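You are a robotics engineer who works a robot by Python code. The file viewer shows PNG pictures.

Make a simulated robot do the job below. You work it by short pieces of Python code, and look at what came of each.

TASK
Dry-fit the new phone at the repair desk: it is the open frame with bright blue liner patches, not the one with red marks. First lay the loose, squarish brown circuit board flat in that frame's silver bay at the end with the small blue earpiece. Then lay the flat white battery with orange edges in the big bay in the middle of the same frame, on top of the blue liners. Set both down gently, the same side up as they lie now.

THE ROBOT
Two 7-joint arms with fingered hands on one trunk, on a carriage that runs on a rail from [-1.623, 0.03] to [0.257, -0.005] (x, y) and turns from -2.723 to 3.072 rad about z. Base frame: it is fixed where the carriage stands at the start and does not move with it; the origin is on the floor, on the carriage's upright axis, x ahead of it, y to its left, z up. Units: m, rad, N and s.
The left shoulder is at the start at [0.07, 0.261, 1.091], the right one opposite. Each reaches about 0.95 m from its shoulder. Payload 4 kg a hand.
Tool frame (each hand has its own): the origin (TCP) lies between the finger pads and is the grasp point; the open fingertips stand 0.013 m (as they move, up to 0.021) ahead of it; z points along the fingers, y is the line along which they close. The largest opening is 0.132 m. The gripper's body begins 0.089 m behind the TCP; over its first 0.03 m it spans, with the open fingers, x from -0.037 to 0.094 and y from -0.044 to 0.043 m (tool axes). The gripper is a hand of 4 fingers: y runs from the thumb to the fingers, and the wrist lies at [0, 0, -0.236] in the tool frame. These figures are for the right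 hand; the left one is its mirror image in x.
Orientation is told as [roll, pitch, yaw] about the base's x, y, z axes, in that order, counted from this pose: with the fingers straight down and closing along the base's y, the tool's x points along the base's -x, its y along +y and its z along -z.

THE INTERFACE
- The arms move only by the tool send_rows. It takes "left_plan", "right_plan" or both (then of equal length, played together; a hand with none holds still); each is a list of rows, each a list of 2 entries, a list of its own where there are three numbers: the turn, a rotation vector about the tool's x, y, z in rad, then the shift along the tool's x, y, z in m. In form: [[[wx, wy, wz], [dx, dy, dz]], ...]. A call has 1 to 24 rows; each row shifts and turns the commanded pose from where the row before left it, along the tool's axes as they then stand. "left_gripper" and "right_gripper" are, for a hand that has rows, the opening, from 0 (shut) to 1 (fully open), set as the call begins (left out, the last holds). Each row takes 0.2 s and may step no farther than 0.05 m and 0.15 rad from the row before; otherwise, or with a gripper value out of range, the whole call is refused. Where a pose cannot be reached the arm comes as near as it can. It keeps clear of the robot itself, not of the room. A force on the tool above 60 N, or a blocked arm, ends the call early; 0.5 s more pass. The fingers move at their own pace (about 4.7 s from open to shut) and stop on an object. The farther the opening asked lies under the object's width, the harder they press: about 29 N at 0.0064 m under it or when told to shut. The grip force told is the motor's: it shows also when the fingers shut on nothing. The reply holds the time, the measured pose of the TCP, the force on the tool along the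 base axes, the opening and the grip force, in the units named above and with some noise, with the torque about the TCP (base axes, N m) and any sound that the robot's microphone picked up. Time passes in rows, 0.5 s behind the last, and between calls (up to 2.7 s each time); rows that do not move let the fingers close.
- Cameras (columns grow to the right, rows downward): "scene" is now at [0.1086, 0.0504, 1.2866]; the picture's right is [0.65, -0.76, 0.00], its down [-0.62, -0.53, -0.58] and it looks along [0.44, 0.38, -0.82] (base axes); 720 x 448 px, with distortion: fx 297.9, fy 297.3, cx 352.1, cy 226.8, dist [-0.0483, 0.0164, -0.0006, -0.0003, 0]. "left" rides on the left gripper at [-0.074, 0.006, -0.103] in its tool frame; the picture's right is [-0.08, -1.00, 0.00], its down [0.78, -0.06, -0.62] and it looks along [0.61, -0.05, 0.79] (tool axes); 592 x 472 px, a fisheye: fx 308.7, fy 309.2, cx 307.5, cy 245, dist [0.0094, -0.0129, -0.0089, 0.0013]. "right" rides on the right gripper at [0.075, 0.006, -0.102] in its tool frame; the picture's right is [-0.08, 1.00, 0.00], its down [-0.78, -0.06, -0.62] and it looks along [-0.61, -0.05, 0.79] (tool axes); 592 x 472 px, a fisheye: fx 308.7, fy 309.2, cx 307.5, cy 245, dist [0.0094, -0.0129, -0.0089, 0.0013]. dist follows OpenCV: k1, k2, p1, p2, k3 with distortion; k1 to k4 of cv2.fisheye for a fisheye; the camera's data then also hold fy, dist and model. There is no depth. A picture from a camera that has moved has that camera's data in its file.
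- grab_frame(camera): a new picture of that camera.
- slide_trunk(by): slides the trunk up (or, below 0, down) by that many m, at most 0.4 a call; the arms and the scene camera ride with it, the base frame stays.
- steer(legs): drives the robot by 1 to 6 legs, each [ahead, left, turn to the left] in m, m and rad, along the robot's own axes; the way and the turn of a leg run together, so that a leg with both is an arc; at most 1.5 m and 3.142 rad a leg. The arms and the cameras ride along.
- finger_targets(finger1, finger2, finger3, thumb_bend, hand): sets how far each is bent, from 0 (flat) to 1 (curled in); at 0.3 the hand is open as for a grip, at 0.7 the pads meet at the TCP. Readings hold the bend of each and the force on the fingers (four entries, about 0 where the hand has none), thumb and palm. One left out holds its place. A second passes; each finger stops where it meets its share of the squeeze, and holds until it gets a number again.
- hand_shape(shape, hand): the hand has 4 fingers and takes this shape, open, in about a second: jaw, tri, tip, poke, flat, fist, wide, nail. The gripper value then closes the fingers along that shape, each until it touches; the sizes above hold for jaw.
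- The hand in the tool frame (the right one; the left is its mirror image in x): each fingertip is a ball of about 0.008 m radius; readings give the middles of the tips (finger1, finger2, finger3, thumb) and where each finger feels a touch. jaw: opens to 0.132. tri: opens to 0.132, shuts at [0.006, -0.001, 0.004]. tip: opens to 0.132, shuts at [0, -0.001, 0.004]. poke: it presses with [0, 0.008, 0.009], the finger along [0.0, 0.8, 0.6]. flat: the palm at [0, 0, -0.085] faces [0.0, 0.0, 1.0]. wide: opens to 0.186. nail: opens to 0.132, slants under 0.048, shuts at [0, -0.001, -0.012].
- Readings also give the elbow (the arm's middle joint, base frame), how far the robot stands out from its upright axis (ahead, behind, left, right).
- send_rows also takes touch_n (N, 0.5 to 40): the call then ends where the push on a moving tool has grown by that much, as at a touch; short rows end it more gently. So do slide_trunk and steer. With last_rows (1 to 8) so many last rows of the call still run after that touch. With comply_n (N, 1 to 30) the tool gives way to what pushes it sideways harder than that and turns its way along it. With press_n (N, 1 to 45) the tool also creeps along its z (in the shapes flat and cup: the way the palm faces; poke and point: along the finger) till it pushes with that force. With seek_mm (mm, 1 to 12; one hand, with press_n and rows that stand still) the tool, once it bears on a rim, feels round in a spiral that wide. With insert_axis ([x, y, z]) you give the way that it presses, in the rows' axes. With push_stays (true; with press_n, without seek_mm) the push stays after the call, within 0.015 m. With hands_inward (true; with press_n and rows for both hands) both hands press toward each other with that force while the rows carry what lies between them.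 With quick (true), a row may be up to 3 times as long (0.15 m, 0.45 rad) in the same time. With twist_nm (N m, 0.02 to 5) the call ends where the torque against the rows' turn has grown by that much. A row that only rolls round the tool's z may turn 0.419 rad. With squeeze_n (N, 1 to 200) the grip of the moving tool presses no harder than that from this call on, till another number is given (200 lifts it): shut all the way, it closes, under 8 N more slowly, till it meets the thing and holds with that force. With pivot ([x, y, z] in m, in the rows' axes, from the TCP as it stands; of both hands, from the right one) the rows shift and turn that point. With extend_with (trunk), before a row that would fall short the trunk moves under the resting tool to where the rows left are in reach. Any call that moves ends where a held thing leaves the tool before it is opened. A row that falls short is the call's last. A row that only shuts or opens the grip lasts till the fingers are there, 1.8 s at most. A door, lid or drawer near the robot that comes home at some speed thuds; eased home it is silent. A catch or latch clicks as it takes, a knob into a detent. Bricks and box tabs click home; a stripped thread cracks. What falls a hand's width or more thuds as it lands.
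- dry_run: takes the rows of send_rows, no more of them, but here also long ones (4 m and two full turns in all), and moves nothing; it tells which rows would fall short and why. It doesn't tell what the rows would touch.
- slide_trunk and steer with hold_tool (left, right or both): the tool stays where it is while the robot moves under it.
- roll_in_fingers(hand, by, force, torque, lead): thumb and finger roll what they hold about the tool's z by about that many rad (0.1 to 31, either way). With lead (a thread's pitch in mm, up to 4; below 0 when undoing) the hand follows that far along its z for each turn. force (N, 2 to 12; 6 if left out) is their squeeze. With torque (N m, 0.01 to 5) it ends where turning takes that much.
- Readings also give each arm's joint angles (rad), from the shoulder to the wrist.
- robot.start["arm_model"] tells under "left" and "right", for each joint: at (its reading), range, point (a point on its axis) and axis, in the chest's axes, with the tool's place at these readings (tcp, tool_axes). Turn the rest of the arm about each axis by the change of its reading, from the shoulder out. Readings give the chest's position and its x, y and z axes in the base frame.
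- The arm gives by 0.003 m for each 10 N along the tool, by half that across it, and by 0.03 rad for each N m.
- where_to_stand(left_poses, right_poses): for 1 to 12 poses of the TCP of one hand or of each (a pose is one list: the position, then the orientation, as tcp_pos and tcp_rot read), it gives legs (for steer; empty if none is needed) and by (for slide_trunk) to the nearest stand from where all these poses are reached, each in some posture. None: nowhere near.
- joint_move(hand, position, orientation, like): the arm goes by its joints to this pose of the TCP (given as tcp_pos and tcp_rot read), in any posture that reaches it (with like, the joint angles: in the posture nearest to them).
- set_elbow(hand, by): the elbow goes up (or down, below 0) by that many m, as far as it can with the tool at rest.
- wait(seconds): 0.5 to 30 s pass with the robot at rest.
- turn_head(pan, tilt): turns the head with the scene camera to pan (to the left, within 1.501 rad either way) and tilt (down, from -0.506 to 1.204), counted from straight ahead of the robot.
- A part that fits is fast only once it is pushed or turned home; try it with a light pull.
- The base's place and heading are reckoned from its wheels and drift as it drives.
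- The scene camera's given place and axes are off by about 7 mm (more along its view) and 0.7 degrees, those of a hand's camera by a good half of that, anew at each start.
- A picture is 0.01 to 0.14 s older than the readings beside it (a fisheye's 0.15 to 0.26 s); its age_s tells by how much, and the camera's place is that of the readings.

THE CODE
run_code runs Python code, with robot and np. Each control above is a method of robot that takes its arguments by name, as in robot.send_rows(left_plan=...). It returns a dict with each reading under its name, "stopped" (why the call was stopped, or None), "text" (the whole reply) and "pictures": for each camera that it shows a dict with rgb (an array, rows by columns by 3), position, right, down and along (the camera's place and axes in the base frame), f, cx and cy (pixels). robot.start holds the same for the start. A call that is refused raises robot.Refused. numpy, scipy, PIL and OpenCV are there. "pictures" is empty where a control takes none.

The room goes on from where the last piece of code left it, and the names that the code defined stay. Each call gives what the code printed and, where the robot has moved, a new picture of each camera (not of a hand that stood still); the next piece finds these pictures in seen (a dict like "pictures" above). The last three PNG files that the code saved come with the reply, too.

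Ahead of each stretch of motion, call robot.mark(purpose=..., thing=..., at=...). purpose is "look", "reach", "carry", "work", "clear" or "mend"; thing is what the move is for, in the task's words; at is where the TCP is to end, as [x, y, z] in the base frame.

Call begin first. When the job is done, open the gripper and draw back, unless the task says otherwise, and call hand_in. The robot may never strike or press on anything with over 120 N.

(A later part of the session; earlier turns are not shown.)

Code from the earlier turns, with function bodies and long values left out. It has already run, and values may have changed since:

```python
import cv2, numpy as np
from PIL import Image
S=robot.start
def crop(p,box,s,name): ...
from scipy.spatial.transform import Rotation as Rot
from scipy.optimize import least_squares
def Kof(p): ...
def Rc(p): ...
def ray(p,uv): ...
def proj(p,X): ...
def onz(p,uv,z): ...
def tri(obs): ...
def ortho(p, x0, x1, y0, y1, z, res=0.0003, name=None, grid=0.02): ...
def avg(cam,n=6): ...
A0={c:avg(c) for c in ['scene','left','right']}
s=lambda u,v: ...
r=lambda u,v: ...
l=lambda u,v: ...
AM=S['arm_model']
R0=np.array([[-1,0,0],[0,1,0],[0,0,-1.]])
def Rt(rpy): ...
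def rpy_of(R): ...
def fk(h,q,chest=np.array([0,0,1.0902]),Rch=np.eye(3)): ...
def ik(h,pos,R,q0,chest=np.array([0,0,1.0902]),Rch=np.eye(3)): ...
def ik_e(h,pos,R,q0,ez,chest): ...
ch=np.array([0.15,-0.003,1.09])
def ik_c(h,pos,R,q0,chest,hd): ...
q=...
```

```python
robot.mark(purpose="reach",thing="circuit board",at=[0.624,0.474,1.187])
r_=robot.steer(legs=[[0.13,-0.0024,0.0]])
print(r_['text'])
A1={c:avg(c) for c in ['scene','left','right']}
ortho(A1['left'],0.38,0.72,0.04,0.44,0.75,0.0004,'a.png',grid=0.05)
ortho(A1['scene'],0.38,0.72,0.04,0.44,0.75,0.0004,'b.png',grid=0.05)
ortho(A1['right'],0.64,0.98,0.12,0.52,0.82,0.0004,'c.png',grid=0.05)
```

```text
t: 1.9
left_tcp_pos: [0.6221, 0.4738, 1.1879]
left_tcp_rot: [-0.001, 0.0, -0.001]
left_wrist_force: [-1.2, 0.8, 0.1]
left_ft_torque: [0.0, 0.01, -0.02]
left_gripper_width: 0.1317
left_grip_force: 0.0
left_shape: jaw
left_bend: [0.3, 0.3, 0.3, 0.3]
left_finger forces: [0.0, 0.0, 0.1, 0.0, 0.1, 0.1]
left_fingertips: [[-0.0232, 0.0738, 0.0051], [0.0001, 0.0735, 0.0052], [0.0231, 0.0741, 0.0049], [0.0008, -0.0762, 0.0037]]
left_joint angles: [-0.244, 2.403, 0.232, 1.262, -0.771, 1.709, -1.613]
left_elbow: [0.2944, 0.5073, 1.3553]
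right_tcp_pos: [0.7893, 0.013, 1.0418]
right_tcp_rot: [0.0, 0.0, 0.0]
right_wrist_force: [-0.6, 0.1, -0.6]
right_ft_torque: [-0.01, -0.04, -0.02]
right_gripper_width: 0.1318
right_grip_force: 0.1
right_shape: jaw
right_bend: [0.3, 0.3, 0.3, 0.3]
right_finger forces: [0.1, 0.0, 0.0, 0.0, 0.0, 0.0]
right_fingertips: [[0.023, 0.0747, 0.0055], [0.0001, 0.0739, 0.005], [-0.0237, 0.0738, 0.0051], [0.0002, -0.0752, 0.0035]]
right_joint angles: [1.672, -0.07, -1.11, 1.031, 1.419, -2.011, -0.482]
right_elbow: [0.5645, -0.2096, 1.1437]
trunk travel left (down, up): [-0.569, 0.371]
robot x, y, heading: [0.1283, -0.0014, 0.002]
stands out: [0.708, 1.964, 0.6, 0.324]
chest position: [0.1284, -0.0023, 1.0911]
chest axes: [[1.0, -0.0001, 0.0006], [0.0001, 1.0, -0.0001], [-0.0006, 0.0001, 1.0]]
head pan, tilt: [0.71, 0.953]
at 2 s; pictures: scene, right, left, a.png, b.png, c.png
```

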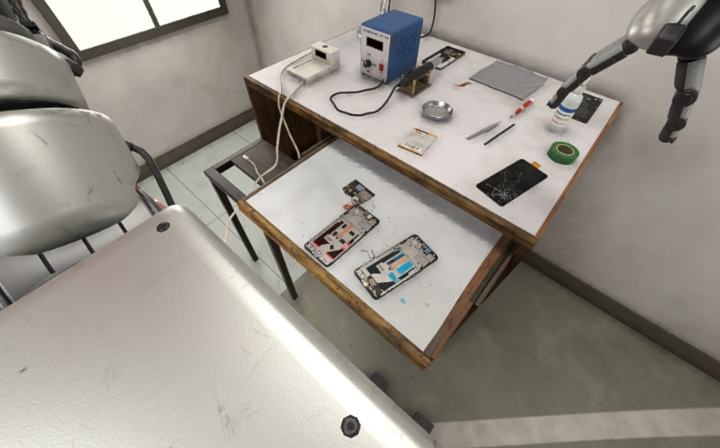

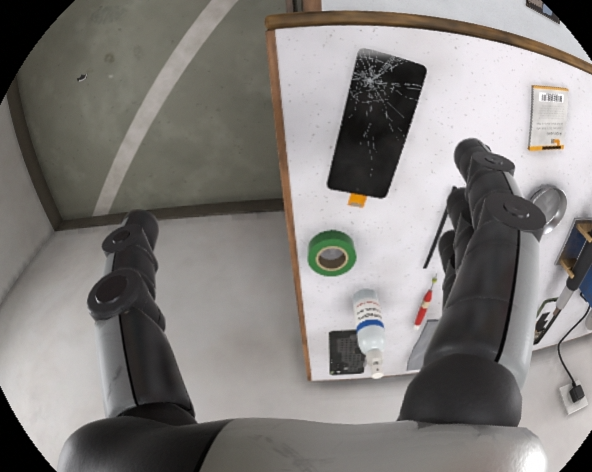

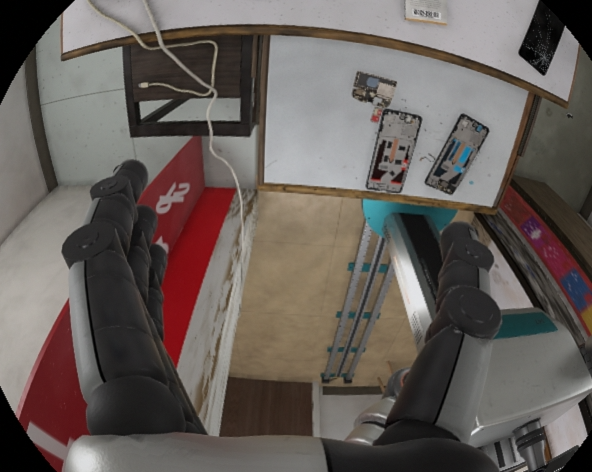

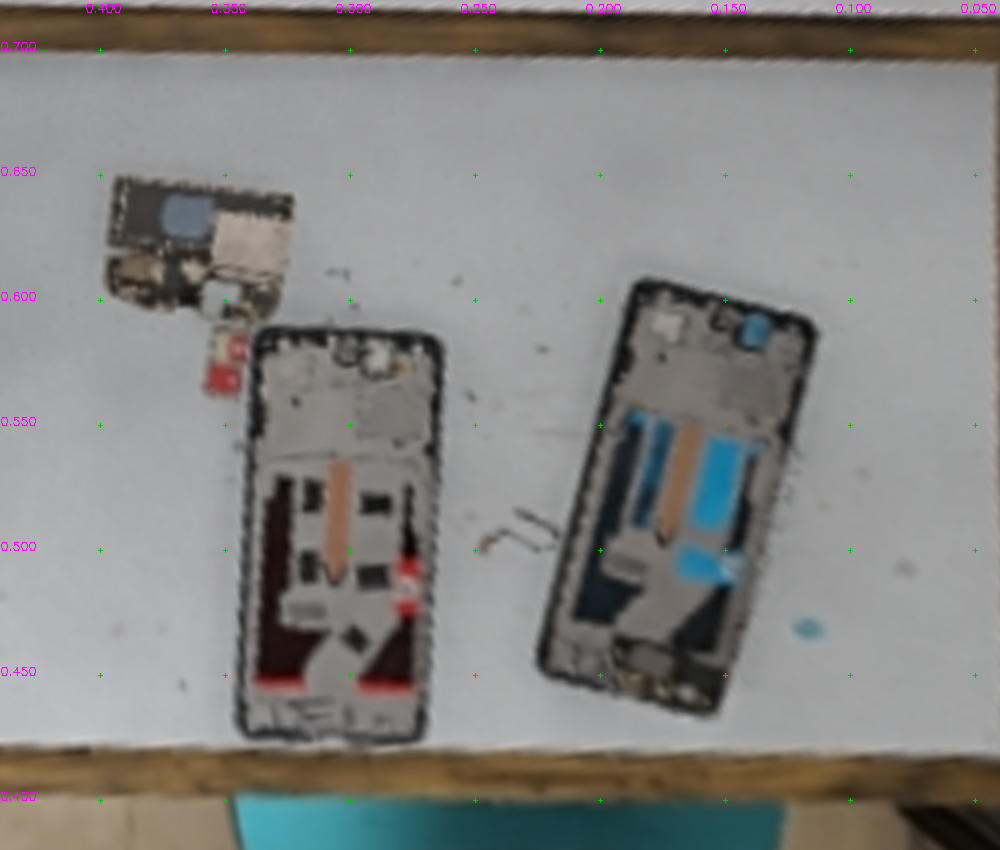

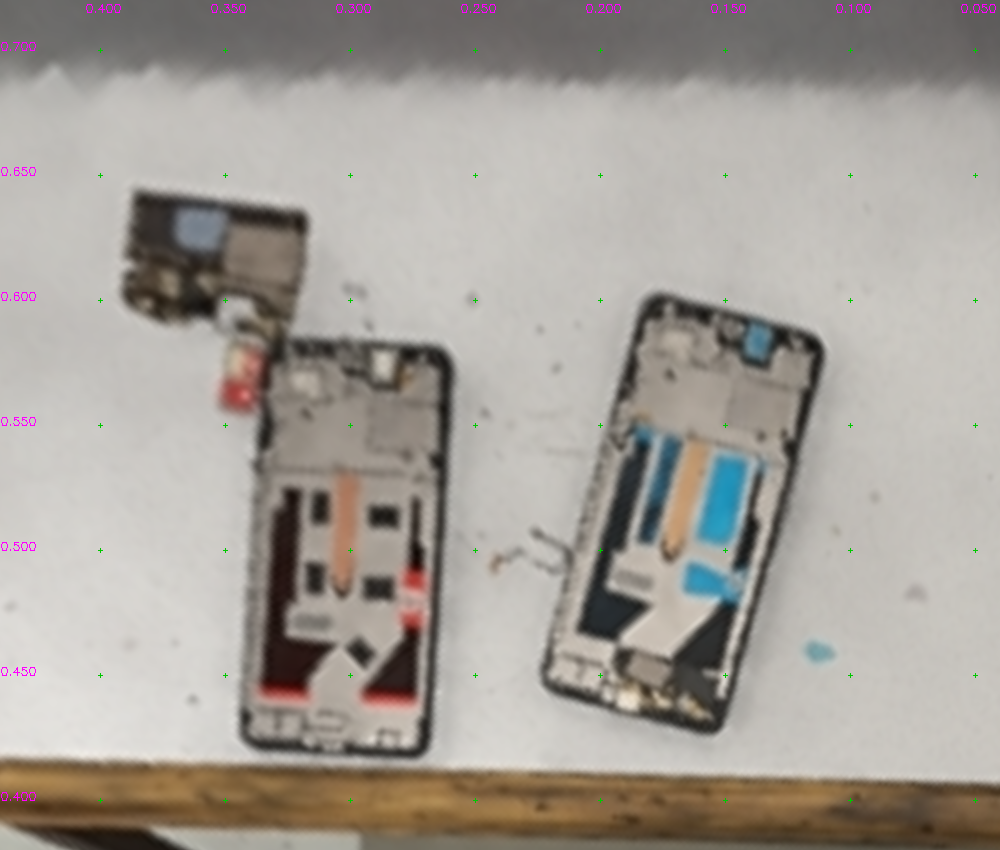

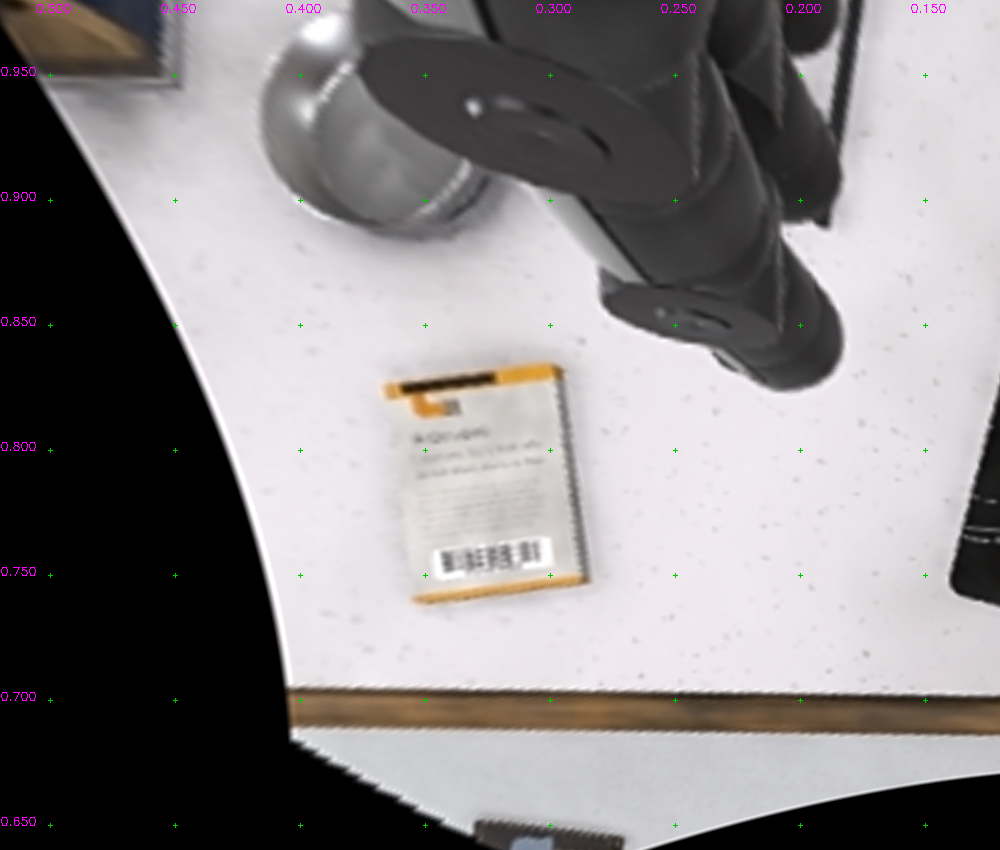

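```python
ch=np.array([0.1284,-0.0023,1.091])
q=np.array([1.5,0.8,-1.6,2,-1.6,1.5,-0.5]); sol=[]
for pos,yaw in [([0.56,0.25,0.87],25),([0.62,0.355,0.80],83),([0.62,0.355,0.75],83),([0.6,0.25,0.80],0),([0.57,0.15,0.76],-103),([0.65,0.2,0.9],-50),([0.785,0.31,0.83],7),([0.5,0.17,0.76],-13)]:
    q,e,er,el=ik_c('left',np.array(pos),Rt([0,0,np.radians(yaw)]),q,ch,0); sol.append(q); print(pos,yaw,q.round(2),round(e,4),round(er,4),el.round(2))
qa=np.array(r_['left_joint angles'])
for t in np.linspace(0,1,11):
    p,R,pts=fk('left',qa+(sol[0]-qa)*t,ch); print(p.round(3),R[:,2].round(2),pts[3].round(2))
```

```text
[0.56, 0.25, 0.87] 25 [ 1.8   0.98 -1.81  2.05 -1.48  1.47 -0.08] 0.0 0.0 [0.43 0.55 1.14]
[0.62, 0.355, 0.8] 83 [ 1.56  1.13 -1.71  1.8  -1.61  1.43  0.54] 0.0 0.0 [0.38 0.58 1.08]
[0.62, 0.355, 0.75] 83 [ 1.4   1.12 -1.65  1.77 -1.69  1.37  0.54] 0.0 0.0 [0.39 0.58 1.06]
[0.6, 0.25, 0.8] 0 [ 1.59  0.93 -1.75  1.91 -1.62  1.41 -0.59] 0.0 0.0 [0.45 0.54 1.09]
[0.57, 0.15, 0.76] -103 [ 1.51  0.68 -1.76  1.93 -1.7   1.37 -2.1 ] 0.0 0.0 [0.51 0.47 1.07]
[0.65, 0.2, 0.9] -50 [ 1.85  0.74 -1.83  1.72 -1.38  1.47 -1.5 ] 0.0 0.0 [0.49 0.49 1.16]
[0.785, 0.31, 0.83] 7 [ 1.63  0.71 -1.76  1.15 -1.47  1.45 -1.02] 0.0 0.0 [0.5  0.48 1.1 ]
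[0.5, 0.17, 0.76] -13 [ 1.49  0.77 -1.77  2.17 -1.77  1.39 -0.37] 0.0 0.0 [0.49 0.5  1.06]
[0.621 0.475 1.187] [-0. -0. -1.] [0.3  0.5  1.36]
[0.571 0.547 1.156] [ 0.02 -0.05 -1.  ] [0.24 0.55 1.33]
[0.531 0.586 1.102] [ 0.03 -0.12 -0.99] [0.2  0.58 1.28]
[0.51  0.592 1.037] [ 0.02 -0.21 -0.98] [0.18 0.61 1.23]
[0.508 0.568 0.974] [-0.   -0.29 -0.96] [0.18 0.62 1.17]
[0.52  0.519 0.923] [-0.03 -0.35 -0.94] [0.2  0.63 1.12]
[0.538 0.455 0.889] [-0.07 -0.37 -0.93] [0.24 0.63 1.09]
[0.554 0.387 0.872] [-0.1  -0.34 -0.93] [0.28 0.62 1.07]
[0.562 0.325 0.866] [-0.11 -0.27 -0.96] [0.34 0.61 1.07]
[0.563 0.277 0.867] [-0.08 -0.15 -0.99] [0.39 0.58 1.09]
[0.56 0.25 0.87] [ 0. -0. -1.] [0.43 0.55 1.14]
at 2 s; pictures: none, as the robot has not moved
```

```python
def pose_of(r,h='left'): return np.array(r[h+'_tcp_pos']),Rt(r[h+'_tcp_rot'])
pp,RR=pose_of(A1['left']['r'])
camT=RR.T@(A1['left']['position']-pp); camR=RR.T@Rc(A1['left'])
print(camT,camR)
def fakecam(pos,R):
    p=dict(A1['left']); p['position']=np.array(pos)+R@camT; M=R@camR; p['right'],p['down'],p['along']=M.T; return p
tgt=[0.58,0.25,0.84]; yaw=np.radians(10)
print(proj(fakecam(tgt,Rt([0,0,yaw])),[[0.648,0.395,0.75],[0.64,0.32,0.75],[0.59,0.11,0.75],[0.44,0.15,0.75],[0.45,0.22,0.75]]))
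tgt=[0.59,0.25,0.84]; yaw=np.radians(5)
uv=proj(fakecam(tgt,Rt([0,0,yaw])),[[0.648,0.395,0.75],[0.64,0.32,0.75],[0.59,0.11,0.75],[0.44,0.15,0.75],[0.45,0.22,0.75]]); print(uv)
if uv[:,1].min()>12:
    q,e,er,el=ik_c('left',np.array(tgt),Rt([0,0,yaw]),sol[0],ch,0)
    robot.mark(purpose="reach",thing="circuit board",at=tgt)
    r_=robot.joint_move(hand='left',position=tgt,orientation=[0,0,yaw],like=list(q))
    print(r_['text'])
    A2=avg('left')
    ortho(A2,0.42,0.62,0.08,0.26,0.75,0.0002,'a.png',grid=0.02)
    ortho(A2,0.54,0.67,0.29,0.42,0.75,0.00015,'b.png',grid=0.02)
```

```text
Traceback (most recent call last):
  File "code9", line 3, in <module>
    pp,RR=pose_of(A1['left']['r'])
          ~~~~~~~^^^^^^^^^^^^^^^^^
  File "code9", line 2, in pose_of
    def pose_of(r,h='left'): return np.array(r[h+'_tcp_pos']),Rt(r[h+'_tcp_rot'])
                                             ~^^^^^^^^^^^^^^
KeyError: 'left_tcp_pos'
at 2 s; pictures: none, as the robot has not moved
```

```python
pp,RR=pose_of(r_)
camT=RR.T@(A1['left']['position']-pp); camR=RR.T@Rc(A1['left'])
print(camT,camR)
def fakecam(pos,R):
    p=dict(A1['left']); p['position']=np.array(pos)+R@camT; M=R@camR; p['right'],p['down'],p['along']=M.T; return p
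tgt=[0.59,0.25,0.84]; yaw=np.radians(5)
uv=proj(fakecam(tgt,Rt([0,0,yaw])),[[0.648,0.395,0.75],[0.64,0.32,0.75],[0.59,0.11,0.75],[0.44,0.15,0.75],[0.45,0.22,0.75]]); print(uv)
if uv[:,1].min()>12:
    q,e,er,el=ik_c('left',np.array(tgt),Rt([0,0,yaw]),sol[0],ch,0)
    robot.mark(purpose="reach",thing="circuit board",at=tgt)
    r_=robot.joint_move(hand='left',position=tgt,orientation=[0,0,float(yaw)],like=[float(a) for a in q])
    print(r_['text'])
    A2=avg('left')
    ortho(A2,0.42,0.62,0.08,0.26,0.75,0.0002,'a.png',grid=0.02)
    ortho(A2,0.54,0.67,0.29,0.42,0.75,0.00015,'b.png',grid=0.02)
```

```text
[-0.073   0.0066 -0.1016] [[-0.0782  0.7853  0.6141]
 [-0.9969 -0.0621 -0.0474]
 [ 0.0009 -0.6159  0.7877]]
[[107.4144  56.9981]
 [208.5865  65.6124]
 [486.4847 190.8157]
 [382.5133 314.4775]
 [315.5949 301.3844]]
t: 5.9
left_tcp_pos: [0.5911, 0.2495, 0.8409]
left_tcp_rot: [0.0, 0.003, 0.088]
left_wrist_force: [0.5, 0.9, 0.5]
left_ft_torque: [0.03, 0.02, 0.01]
left_gripper_width: 0.1318
left_grip_force: 0.1
left_shape: jaw
left_bend: [0.3, 0.3, 0.3, 0.3]
left_finger forces: [0.1, 0.0, 0.1, 0.0, 0.1, 0.0]
left_fingertips: [[-0.0232, 0.0738, 0.0051], [0.0001, 0.0735, 0.0052], [0.0231, 0.0741, 0.0049], [0.0008, -0.0762, 0.0037]]
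left_joint angles: [1.669, 0.951, -1.737, 1.951, -1.546, 1.471, -0.489]
left_elbow: [0.4394, 0.5434, 1.1118]
right_tcp_pos: [0.7897, 0.0129, 1.0423]
right_tcp_rot: [0.0, 0.0, 0.0]
right_wrist_force: [0.2, -0.2, 0.7]
right_ft_torque: [0.01, 0.01, 0.02]
right_gripper_width: 0.1318
right_grip_force: 0.1
right_shape: jaw
right_bend: [0.3, 0.3, 0.3, 0.3]
right_finger forces: [0.1, 0.0, 0.1, 0.1, 0.1, 0.0]
right_fingertips: [[0.023, 0.0747, 0.0055], [0.0001, 0.0739, 0.005], [-0.0237, 0.0738, 0.0051], [0.0002, -0.0752, 0.0035]]
right_joint angles: [1.672, -0.072, -1.107, 1.03, 1.414, -2.014, -0.482]
right_elbow: [0.567, -0.2095, 1.1407]
trunk travel left (down, up): [-0.569, 0.371]
robot x, y, heading: [0.1284, -0.0014, 0.002]
stands out: [0.708, 1.964, 0.62, 0.324]
chest position: [0.1297, -0.0023, 1.0921]
chest axes: [[1.0, -0.0001, 0.0], [0.0001, 1.0, 0.0001], [0.0, -0.0001, 1.0]]
head pan, tilt: [0.71, 0.953]
at 6 s; pictures: scene, left, a.png, b.png
```

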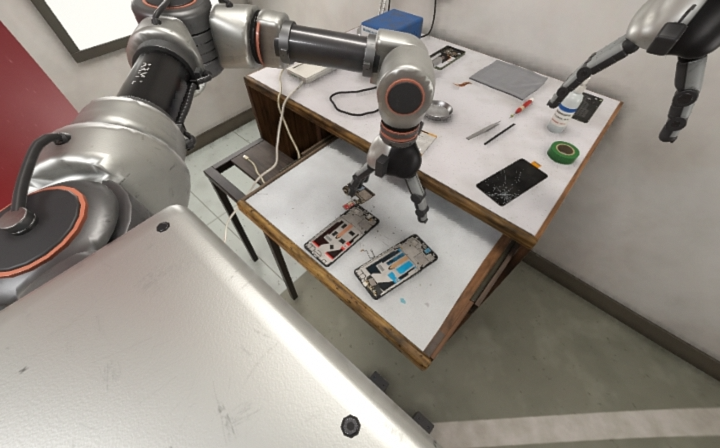

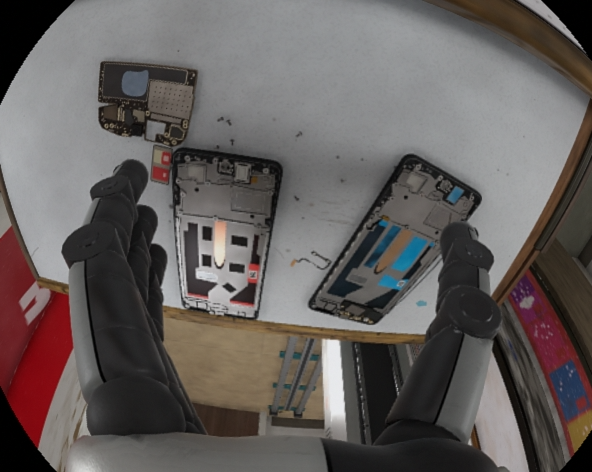

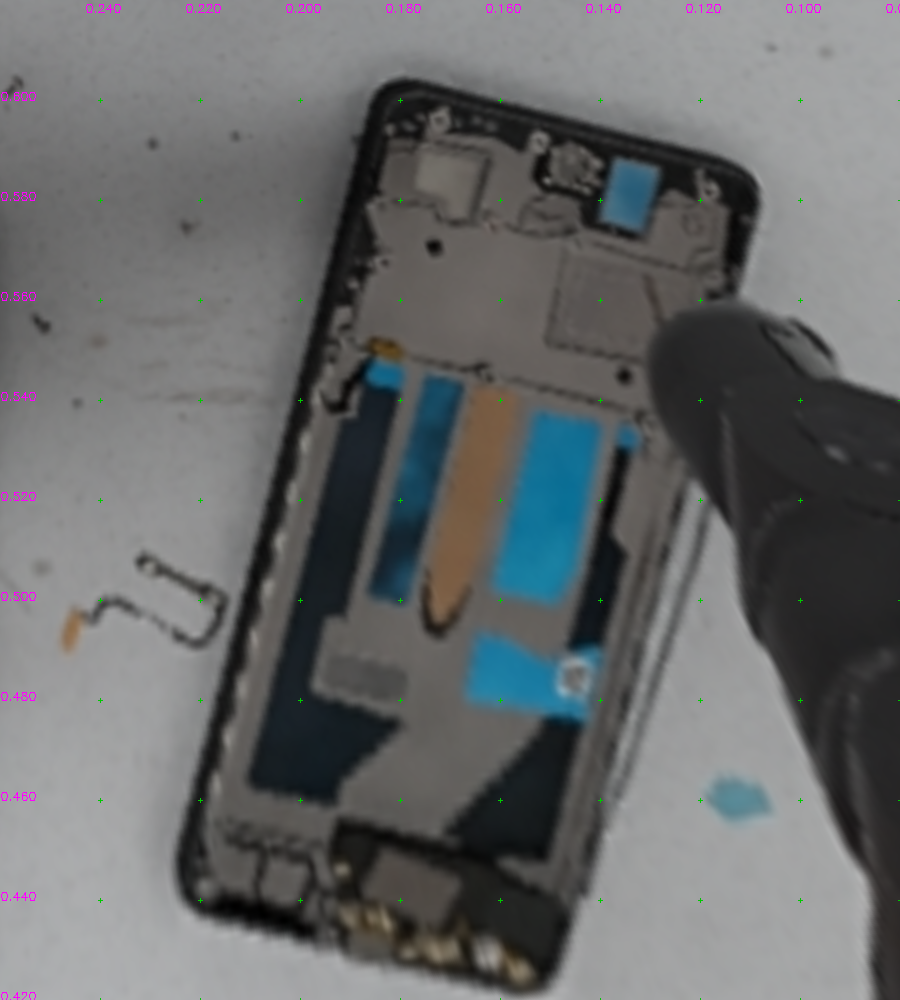

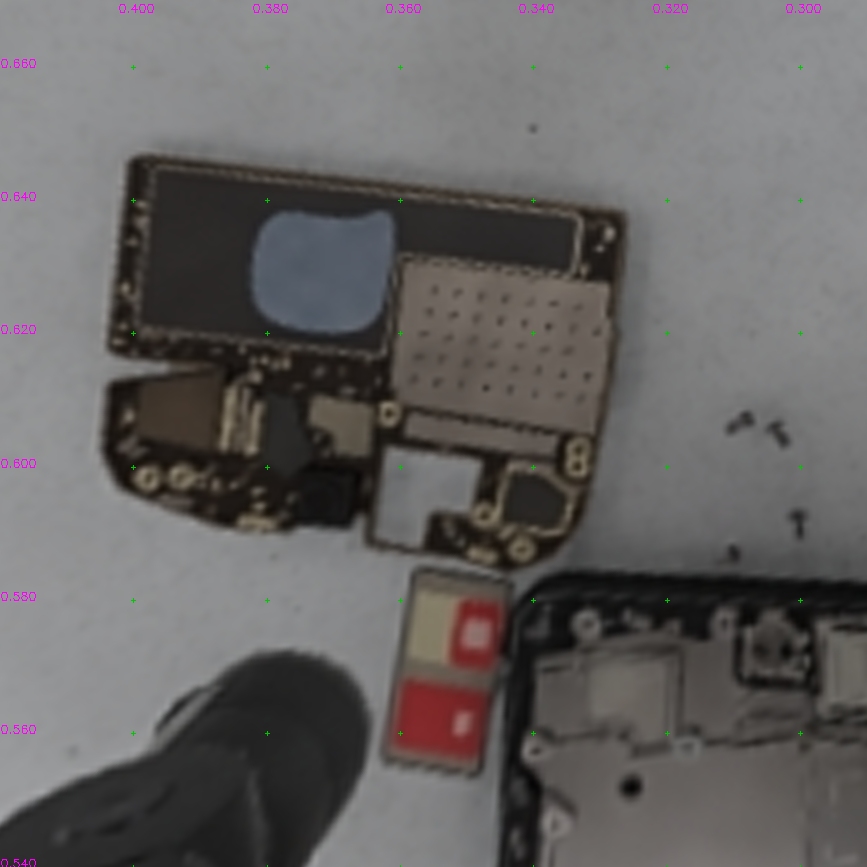

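```python
r2=r_
def patch(p,X,half,res,ang=0):
    g=np.arange(-half,half+1)*res
    U,V=np.meshgrid(g,g,indexing='ij')
    uv=proj(p,np.c_[X[0]-U.ravel(),X[1]-V.ravel(),np.full(U.size,X[2])]).reshape(len(g),len(g),2).astype(np.float32)
    return cv2.remap(np.ascontiguousarray(p['rgb']),uv[...,0],uv[...,1],cv2.INTER_CUBIC).astype(np.float32)
def match(pa,X,pb,half=30,search=40,res=0.0003,blur=2,Xb=None):
    Xb=X if Xb is None else Xb
    a=cv2.GaussianBlur(patch(pa,X,half,res),(0,0),blur); b=cv2.GaussianBlur(patch(pb,Xb,half+search,res),(0,0),1)
    m=cv2.matchTemplate(b,a,cv2.TM_CCOEFF_NORMED); _,v,_,(j,i)=cv2.minMaxLoc(m)
    di=dj=0
    if 0<i<m.shape[0]-1 and 0<j<m.shape[1]-1:
        di=0.5*(m[i-1,j]-m[i+1,j])/(m[i-1,j]-2*m[i,j]+m[i+1,j]); dj=0.5*(m[i,j-1]-m[i,j+1])/(m[i,j-1]-2*m[i,j]+m[i,j+1])
    else: v=0
    Y=np.array([Xb[0]-(i+di-search)*res,Xb[1]-(j+dj-search)*res,Xb[2]])
    return proj(pb,Y)[0],v
feats={'blob':(0.629,0.371),'sim':(0.564,0.354),'ear':(0.581,0.134),'stain':(0.46,0.112),'flex':(0.498,0.232),'liner':(0.505,0.16),'liner2':(0.485,0.158),'cu':(0.54,0.165),'bcorner':(0.645,0.4),'bcorner2':(0.637,0.327),'dark':(0.465,0.2)}
for k,xy in feats.items():
    X=np.array([*xy,0.75]); ua=proj(A2,X)[0]
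    u1,v1=match(A2,X,A1['left'],blur=4); u0,v0=match(A2,X,A0['left'],blur=4,search=60)
    print(k,round(v1,2),round(v0,2),tri([(A2,ua),(A1['left'],u1)]),tri([(A2,ua),(A0['left'],u0)]))
```

```text
blob 0.85 0.72 (array([0.6322, 0.3664, 0.7582]), [array([ 0. , -2.5]), array([-0. ,  0.9])]) (array([0.6327, 0.3655, 0.7609]), [array([-0.9, -2.6]), array([0.3, 1.1])])
sim 0.85 0.85 (array([0.5698, 0.3515, 0.7563]), [array([-0.9, -3.2]), array([0.4, 1.3])]) (array([0.5709, 0.3503, 0.7599]), [array([-1.5, -2.3]), array([0.6, 1.1])])
ear 0.87 0.9 (array([0.5929, 0.1536, 0.7772]), [array([-1.8, -0.7]), array([0.7, 0.1])]) (array([0.5897, 0.1478, 0.7697]), [array([-0.8, -0.4]), array([0.3, 0.1])])
stain 0.97 0.98 (array([0.4734, 0.123 , 0.7622]), [array([-1.2, -0.5]), array([0.6, 0.1])]) (array([0.4718, 0.121 , 0.7609]), [array([-0.4, -0.2]), array([0.2, 0.1])])
flex 0.95 0.92 (array([0.5072, 0.2351, 0.7584]), [array([-1.8, -2.1]), array([0.8, 0.8])]) (array([0.5078, 0.2345, 0.7605]), [array([-0.9, -0.8]), array([0.5, 0.3])])
liner 0.98 0.98 (array([0.5183, 0.1697, 0.765 ]), [array([-1.7, -1. ]), array([0.7, 0.3])]) (array([0.5176, 0.1686, 0.7648]), [array([-0.7, -0.4]), array([0.3, 0.2])])
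liner2 0.92 0.89 (array([0.4994, 0.1676, 0.7644]), [array([-1.6, -1. ]), array([0.7, 0.3])]) (array([0.4984, 0.1663, 0.7639]), [array([-0.7, -0.4]), array([0.4, 0.2])])
cu 0.92 0.91 (array([0.5493, 0.1736, 0.7629]), [array([-2.1, -1.4]), array([0.9, 0.4])]) (array([0.5489, 0.1727, 0.7631]), [array([-1.1, -0.7]), array([0.5, 0.3])])
bcorner 0.97 0.63 (array([0.6471, 0.3946, 0.7575]), [array([ 0.1, -1.9]), array([-0.1,  0.7])]) (array([0.6416, 0.395 , 0.7551]), [array([1.5, 5.3]), array([-0.4, -2.3])])
bcorner2 0.94 0.92 (array([0.6397, 0.3253, 0.7551]), [array([ 0.2, -3.1]), array([-0.1,  1.1])]) (array([0.6407, 0.3243, 0.7609]), [array([-1.3, -3.5]), array([0.4, 1.3])])
dark 0.97 0.97 (array([0.4796, 0.2059, 0.7627]), [array([-1.6, -1.3]), array([0.8, 0.5])]) (array([0.4793, 0.2051, 0.7632]), [array([-0.8, -0.6]), array([0.4, 0.3])])
at 6 s; pictures: none, as the robot has not moved
```

```python
views={'L0':(A0['left'],'left',0),'R0':(A0['right'],'right',0),'S0':(A0['scene'],'scene',0),'L1':(A1['left'],'left',1),'R1':(A1['right'],'right',1),'S1':(A1['scene'],'scene',1),'L2':(A2,'left',1)}
def inimg(p,uv,m=12):
    h,w=p['rgb'].shape[:2]
    ok=m<uv[0]<w-m and m<uv[1]<h-m
    if p['model']=='fisheye': ok=ok and np.hypot(uv[0]-p['cx'],uv[1]-p['cy'])<325
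    return ok
obs=[];pts={}
feats.update({'rsq':(0.51,0.285),'rdiam':(0.455,0.297),'rear':(0.57,0.293),'rcu':(0.527,0.305),'rsq2':(0.485,0.317),'hole':(0.597,0.357)})
for k,xy in feats.items():
    ua=proj(A2,[*xy,0.75])[0]; X=onz(A2,ua,0.762)[0]; pts[k]=X; obs.append((k,'L2',ua,0.5))
    out=[]
    for vn in ['L0','L1','R0','S0','S1']:
        p=views[vn][0]
        if not inimg(p,proj(p,X)[0]): continue
        u,v=match(A2,X,p,blur=4,search=60)
        out.append((vn,round(v,2)))
        if v>0.8: obs.append((k,vn,u,0.5))
    print(k,out)
# desk top points from R1
for k,uv in {'code':(549,96),'crack':(371,81),'tab':(357,200),'sc1':(360,50),'sc2':(425,67),'bflex':(556,143)}.items():
    X=onz(A1['right'],uv,0.832)[0]; pts[k]=X; obs.append((k,'R1',np.array(uv,float),0.5)); out=[]
    for vn in ['L1','R0','S0','S1']:
        p=views[vn][0]
        if not inimg(p,proj(p,X)[0],8): continue
        u,v=match(A1['right'],X,p,half=45,blur=4,search=60)
        out.append((vn,round(v,2)))
        if v>0.75: obs.append((k,vn,u,0.5))
    print(k,out)
def corr(p,m,e=np.zeros(6)):
    q=dict(p); R=Rc(p)
    q['position']=p['position']+R@m[3:]+e[3:]
    M=Rot.from_rotvec(e[:3]).as_matrix()@R@Rot.from_rotvec(m[:3]).as_matrix(); q['right'],q['down'],q['along']=M.T
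    return q
def BA(extra=None,verbose=True):
    global MT,CV,PX
    pk=sorted({o[0] for o in obs}); vk=list(views); cams=['left','right','scene']
    def unpack(x):
        m={c:x[6*i:6*i+6] for i,c in enumerate(cams)}; odo=x[18:20]
        e={v:x[20+6*i:26+6*i] for i,v in enumerate(vk)}; n=20+6*len(vk)
        P={k:x[n+3*i:n+3*i+3] for i,k in enumerate(pk)}
        cv={v:corr(views[v][0],m[views[v][1]],e[v]+(np.r_[0,0,0,odo,0] if views[v][2]==0 else 0)) for v in vk}
        return m,odo,e,P,cv
    byv={v:[o for o in obs if o[1]==v] for v in vk}
    def f(x):
        m,odo,e,P,cv=unpack(x); r=[]
        for v in vk:
            if byv[v]: r.append(((proj(cv[v],[P[o[0]] for o in byv[v]])-np.array([o[2] for o in byv[v]]))/np.array([o[3] for o in byv[v]])[:,None]).ravel())
        for c in cams: r.append(m[c]/(np.r_[[0.012]*3,[0.007]*3] if c=='scene' else np.r_[[0.006]*3,[0.0035]*3]))
        r.append(odo/0.003)
        for v in vk: r.append(e[v]/np.r_[[0.0012]*3,[0.0005]*3])
        r.append(np.concatenate([(P[k]-pts[k])/0.1 for k in pk]))
        if extra: r.append(extra(m,P,cv))
        return np.concatenate(r)
    x0=np.r_[np.zeros(20+6*len(vk)),np.concatenate([pts[k] for k in pk])]
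    s=least_squares(f,x0,loss='soft_l1',f_scale=1.5,x_scale=0.001,max_nfev=60)
    MT,odo,e,PX,CV=unpack(s.x)
    if verbose:
        print(MT,odo,s.cost)
        for v in vk:
            if byv[v]: print(v,len(byv[v]),np.median(np.linalg.norm(proj(CV[v],[PX[o[0]] for o in byv[v]])-np.array([o[2] for o in byv[v]]),axis=1)).round(2),e[v])
        for k in pk: print(k,PX[k])
BA()
```

```text
blob [('L1', 0.92), ('R0', 0.95), ('S0', 0.87), ('S1', 0.91)]
sim [('L0', 0.85), ('L1', 0.86), ('R0', 0.84), ('S0', 0.86), ('S1', 0.88)]
ear [('L0', 0.9), ('L1', 0.88), ('R0', 0.75), ('S0', 0.64), ('S1', 0.67)]
stain [('L0', 0.98), ('L1', 0.98), ('S0', 0), ('S1', 0)]
flex [('L0', 0.93), ('L1', 0.96), ('S0', 0), ('S1', 0.92)]
liner [('L0', 0.98), ('L1', 0.98), ('S0', 0.93), ('S1', 0.82)]
liner2 [('L0', 0.9), ('L1', 0.94), ('S0', 0.74), ('S1', 0.56)]
cu [('L0', 0.92), ('L1', 0.93), ('R0', 0.88), ('S0', 0.91), ('S1', 0.91)]
bcorner [('L1', 0.97), ('R0', 0.99), ('S0', 0.99), ('S1', 0.99)]
bcorner2 [('L0', 0.92), ('L1', 0.95), ('R0', 0.98), ('S0', 0.98), ('S1', 0.97)]
dark [('L0', 0.99), ('L1', 0.99), ('S0', 0.94), ('S1', 0.98)]
rsq [('L0', 0.94), ('L1', 0.94), ('S0', 0.94), ('S1', 0.95)]
rdiam [('L0', 0.99), ('L1', 0.98), ('S0', 0.97), ('S1', 0.98)]
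rear [('L0', 0.89), ('L1', 0.92), ('R0', 0.93), ('S0', 0), ('S1', 0.81)]
rcu [('L0', 0), ('L1', 0.62), ('R0', 0.47), ('S0', 0.76), ('S1', 0.67)]
rsq2 [('L0', 0.87), ('L1', 0.84), ('S0', 0.84), ('S1', 0.86)]
hole [('L0', 0.81), ('L1', 0.92), ('R0', 0.95), ('S0', 0.89), ('S1', 0.9)]
code [('L1', 0.86), ('R0', 0.83), ('S0', 0.77), ('S1', 0.85)]
crack [('L1', 0.79), ('R0', 0.75), ('S0', 0.78), ('S1', 0.8)]
tab [('R0', 0.99), ('S0', 0), ('S1', 0.98)]
sc1 [('L1', 0.93), ('R0', 0.93), ('S0', 0.96), ('S1', 0.96)]
sc2 [('L1', 1.0), ('R0', 1.0), ('S0', 1.0), ('S1', 1.0)]
bflex [('R0', 0), ('S0', 0.9), ('S1', 0.94)]
{'left': array([-0.0058,  0.0017,  0.0055,  0.0015,  0.001 ,  0.0018]), 'right': array([-0.0011, -0.0068,  0.0022,  0.0032,  0.002 ,  0.0003]), 'scene': array([ 0.0146, -0.0062, -0.008 ,  0.0042,  0.0022, -0.0013])} [-0.0011 -0.    ] 49.821925305565955
L0 14 0.2 [ 0.0008 -0.0001 -0.0001  0.      0.0002 -0.0001]
R0 11 0.11 [-0.0003 -0.0001 -0.0001  0.     -0.0002  0.0001]
S0 16 0.19 [ 0.     -0.0001  0.0001 -0.0001 -0.      0.    ]
L1 20 0.16 [-0.0012  0.0003 -0.0002 -0.0001 -0.0003  0.0001]
R1 6 0.31 [ 0.0002  0.0001 -0.0001  0.      0.0003 -0.0001]
S1 19 0.17 [ 0.     -0.     -0.      0.0001 -0.     -0.    ]
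L2 17 0.08 [ 0.0001 -0.      0.0002  0.      0.0001 -0.0001]
bcorner [0.6439 0.3898 0.7589]
bcorner2 [0.6363 0.3211 0.759 ]
bflex [0.8193 0.336  0.833 ]
blob [0.629  0.3619 0.7602]
code [0.7583 0.3079 0.833 ]
crack [0.7629 0.0804 0.8303]
cu [0.543  0.1674 0.7593]
dark [0.4718 0.2006 0.7594]
ear [0.5832 0.1392 0.7617]
flex [0.5014 0.2307 0.7569]
hole [0.5983 0.3495 0.7589]
liner [0.5099 0.1626 0.7596]
liner2 [0.4912 0.1609 0.7601]
rcu [0.534  0.2998 0.7626]
rdiam [0.463  0.2931 0.7594]
rear [0.5741 0.2885 0.7624]
rsq [0.5153 0.2816 0.7594]
rsq2 [0.4931 0.3117 0.761 ]
sc1 [0.7297 0.0711 0.8279]
sc2 [0.7466 0.1375 0.8289]
sim [0.5664 0.3475 0.7577]
stain [0.4641 0.115  0.7575]
tab [0.9023 0.0644 0.8291]
at 6 s; pictures: none, as the robot has not moved
```

```python
def oro(p,c,yaw,hu,hv,z,res=0.0001,name=None,grid=0.01):
    # up = local +u, left = local +v
    us=np.arange(hu,-hu-1e-9,-res); vs=np.arange(hv,-hv-1e-9,-res)
    U,V=np.meshgrid(us,vs,indexing='ij'); cs,sn=np.cos(np.radians(yaw)),np.sin(np.radians(yaw))
    uv=proj(p,np.c_[c[0]+cs*U.ravel()-sn*V.ravel(),c[1]+sn*U.ravel()+cs*V.ravel(),np.full(U.size,z)]).reshape(len(us),len(vs),2).astype(np.float32)
    im=cv2.remap(np.ascontiguousarray(p['rgb']),uv[...,0],uv[...,1],cv2.INTER_LANCZOS4)
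    im=(255*(im/255.)**0.7).astype(np.uint8)
    if grid:
        for u in np.arange(-np.floor(hu/grid),np.floor(hu/grid)+1)*grid:
            r=int(round((hu-u)/res)); cv2.putText(im,'%d'%round(u*1000),(0,r+4),0,0.4,(255,0,255),1)
            for v in np.arange(-np.floor(hv/grid),np.floor(hv/grid)+1)*grid:
                cc=int(round((hv-v)/res)); cv2.drawMarker(im,(cc,r),(0,220,0),cv2.MARKER_CROSS,5,1); cv2.putText(im,'%d'%round(v*1000),(cc-8,12),0,0.4,(255,0,255),1)
    if name: Image.fromarray(im).save(name)
    return im
oro(CV['L2'],(0.615,0.358),-6.5,0.04,0.048,0.759,name='a.png')
oro(CV['L2'],(0.568,0.153),-14,0.04,0.048,0.760,name='b.png')
oro(CV['L2'],(0.519,0.165),-14,0.09,0.048,0.760,res=0.00016,name='c.png');
```

```text
at 6 s; pictures: a.png, b.png, c.png
```

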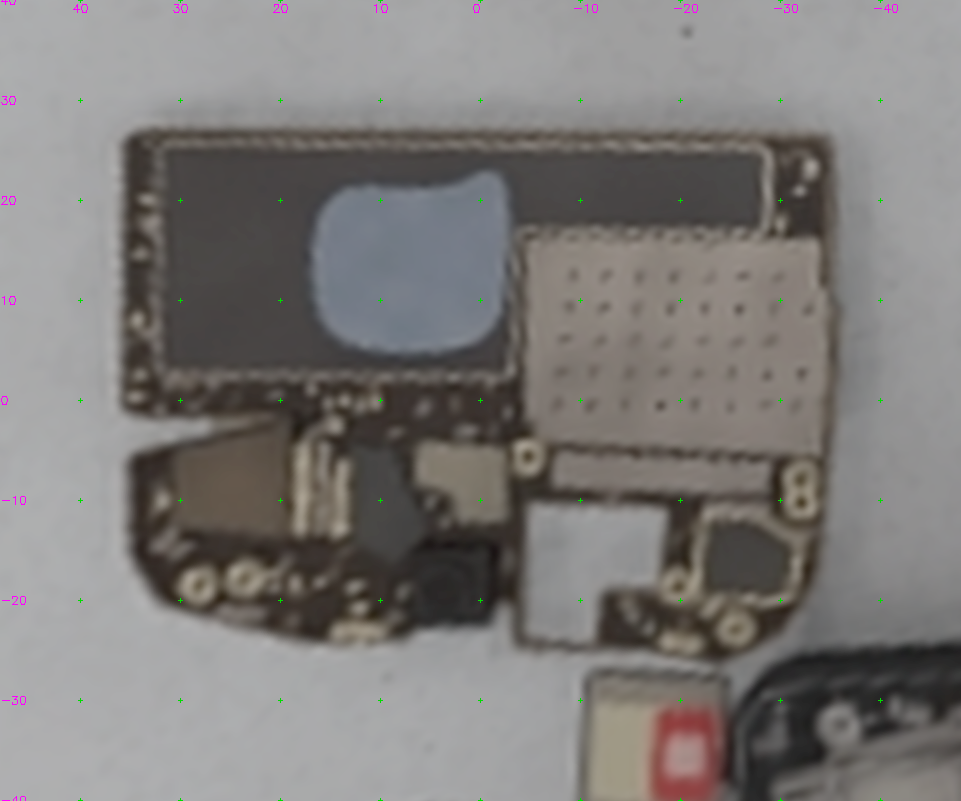

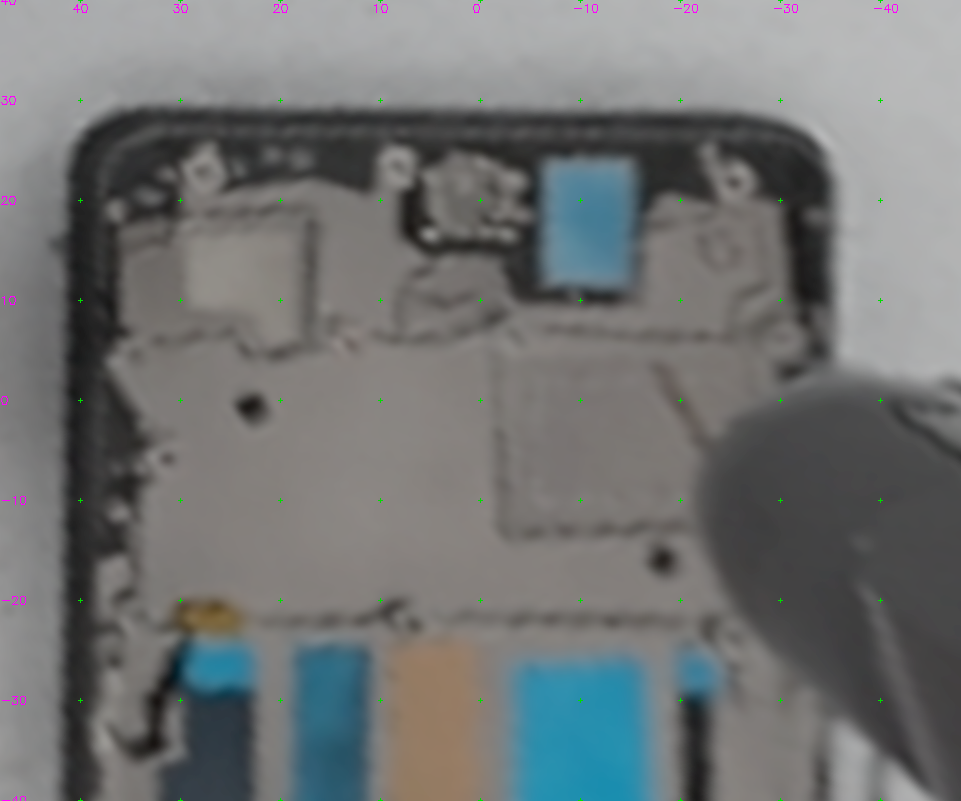

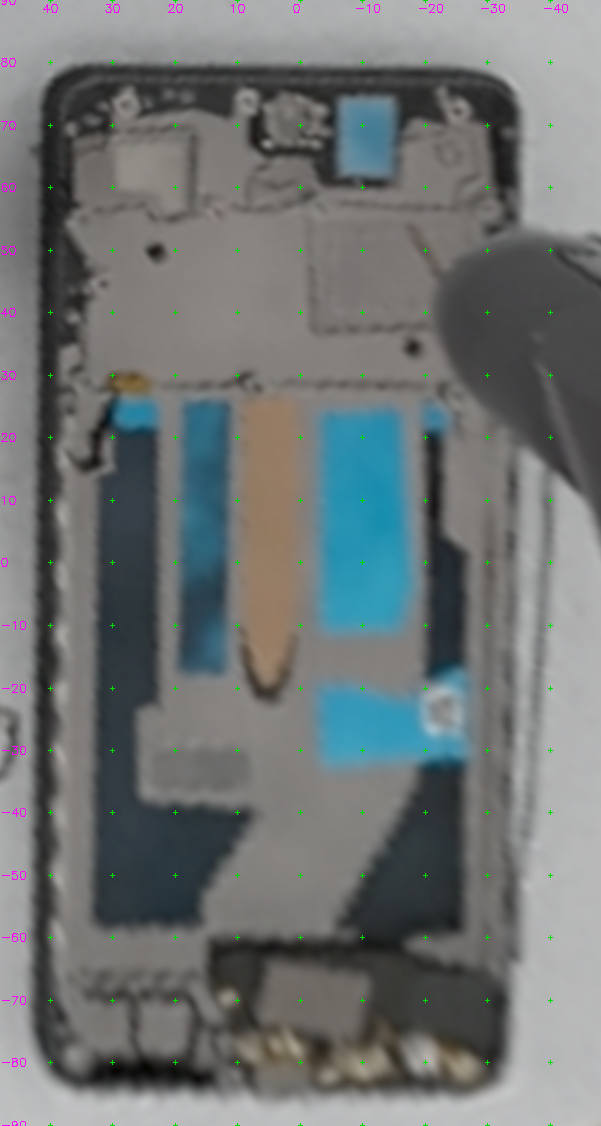

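```python
print('desk edge',onz(CV['L1'],[(380,46),(480,71)],0.80),onz(CV['R1'],[(400,25),(540,50)],0.828))
def show(r,keys=('t','stopped','left_tcp_pos','left_tcp_rot','left_wrist_force','left_ft_torque','left_gripper_width','left_grip_force','left_bend','left_finger forces','left_fingertips','left_joint angles')):
    for k in keys: print(k,r.get(k))
    for ln in r['text'].split('\n'):
        k=ln.split(':')[0]
        if k not in S and not k.startswith('right'): print('>>',ln)
def rows_from(poses,p,R):
    rows=[]
    for (p1,R1) in poses:
        rows.append([[float(a) for a in Rot.from_matrix(R.T@R1).as_rotvec()],[float(a) for a in R.T@(p1-p)]]); p,R=p1,R1
    return rows
def ease(n):
    t=np.arange(1,n+1)/n; return 0.5*t+0.5*(3*t*t-2*t**3)
def Ry(d): return Rt([0,0,np.radians(d)])
def bez(P,s):
    P=[np.array(a,float) for a in P]
    while len(P)>1: P=[a+(b-a)*s for a,b in zip(P[:-1],P[1:])]
    return P[0]
tgt=[0.610,0.361,0.812]
robot.mark(purpose="reach",thing="circuit board",at=tgt)
r_=robot.hand_shape(shape='nail',hand='left'); show(r_)
p0=np.array([0.59,0.25,0.84])
poses=[(bez([p0,[0.595,0.34,0.84],tgt],s),Ry(5+(83.5-5)*s)) for s in ease(14)]
rows=rows_from(poses,p0,Ry(5))
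print(robot.dry_run(left_plan=rows)['text'])
r_=robot.send_rows(left_plan=rows,left_gripper=0.062/0.132); show(r_); r3=r_
A3=avg('left',8)
print([robot.grab_frame(camera='left')['pictures']['left']['position'] for i in range(4)])
crop(A3,(0,0,592,472),2,'a.png')
```

```text
desk edge [[0.6939 0.3666 0.8   ]
 [0.6927 0.1893 0.8   ]] [[0.7028 0.1118 0.828 ]
 [0.7029 0.2901 0.828 ]]
t 6.8
stopped None
left_tcp_pos [0.5911, 0.2497, 0.8405]
left_tcp_rot [-0.002, 0.005, 0.088]
left_wrist_force [0.4, 0.1, 0.8]
left_ft_torque [-0.02, -0.02, 0.02]
left_gripper_width 0.1318
left_grip_force 0.1
left_bend [0.02, 0.3, 0.02, 0.28]
left_finger forces [0.0, 0.1, 0.1, 0.0, 0.0, 0.0]
left_fingertips [[-0.0227, 0.1009, -0.0116], [0.0001, 0.0735, 0.0052], [0.0233, 0.1003, -0.0111], [0.0008, -0.0762, 0.0037]]
left_joint angles [1.667, 0.953, -1.737, 1.951, -1.546, 1.471, -0.489]
every row is in reach
left fingertips at the last pose, as now bent (base frame): [[0.512, 0.395, 0.823], [0.536, 0.369, 0.807], [0.507, 0.349, 0.823], [0.685, 0.352, 0.808]]
t 9.9
stopped None
left_tcp_pos [0.6095, 0.3617, 0.8113]
left_tcp_rot [-0.002, 0.002, 1.46]
left_wrist_force [-0.7, 0.4, -0.4]
left_ft_torque [0.04, 0.0, 0.02]
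left_gripper_width 0.0606
left_grip_force 0.1
left_bend [0.01, 0.52, 0.01, 0.42]
left_finger forces [0.0, 0.1, 0.1, 0.0, 0.0, 0.1]
left_fingertips [[-0.0231, 0.1014, -0.0125], [-0.0004, 0.0395, -0.0015], [0.0232, 0.1019, -0.0115], [-0.0002, -0.0397, -0.0029]]
left_joint angles [1.621, 1.175, -1.754, 1.84, -1.588, 1.431, 0.552]
>> left joints allow a turn about the tool's z of: [3.491, -2.443]
[array([0.6115, 0.4376, 0.9136]), array([0.6115, 0.4376, 0.9136]), array([0.6115, 0.4376, 0.9136]), array([0.6115, 0.4376, 0.9136])]
at 10 s; pictures: scene, left, a.png
```

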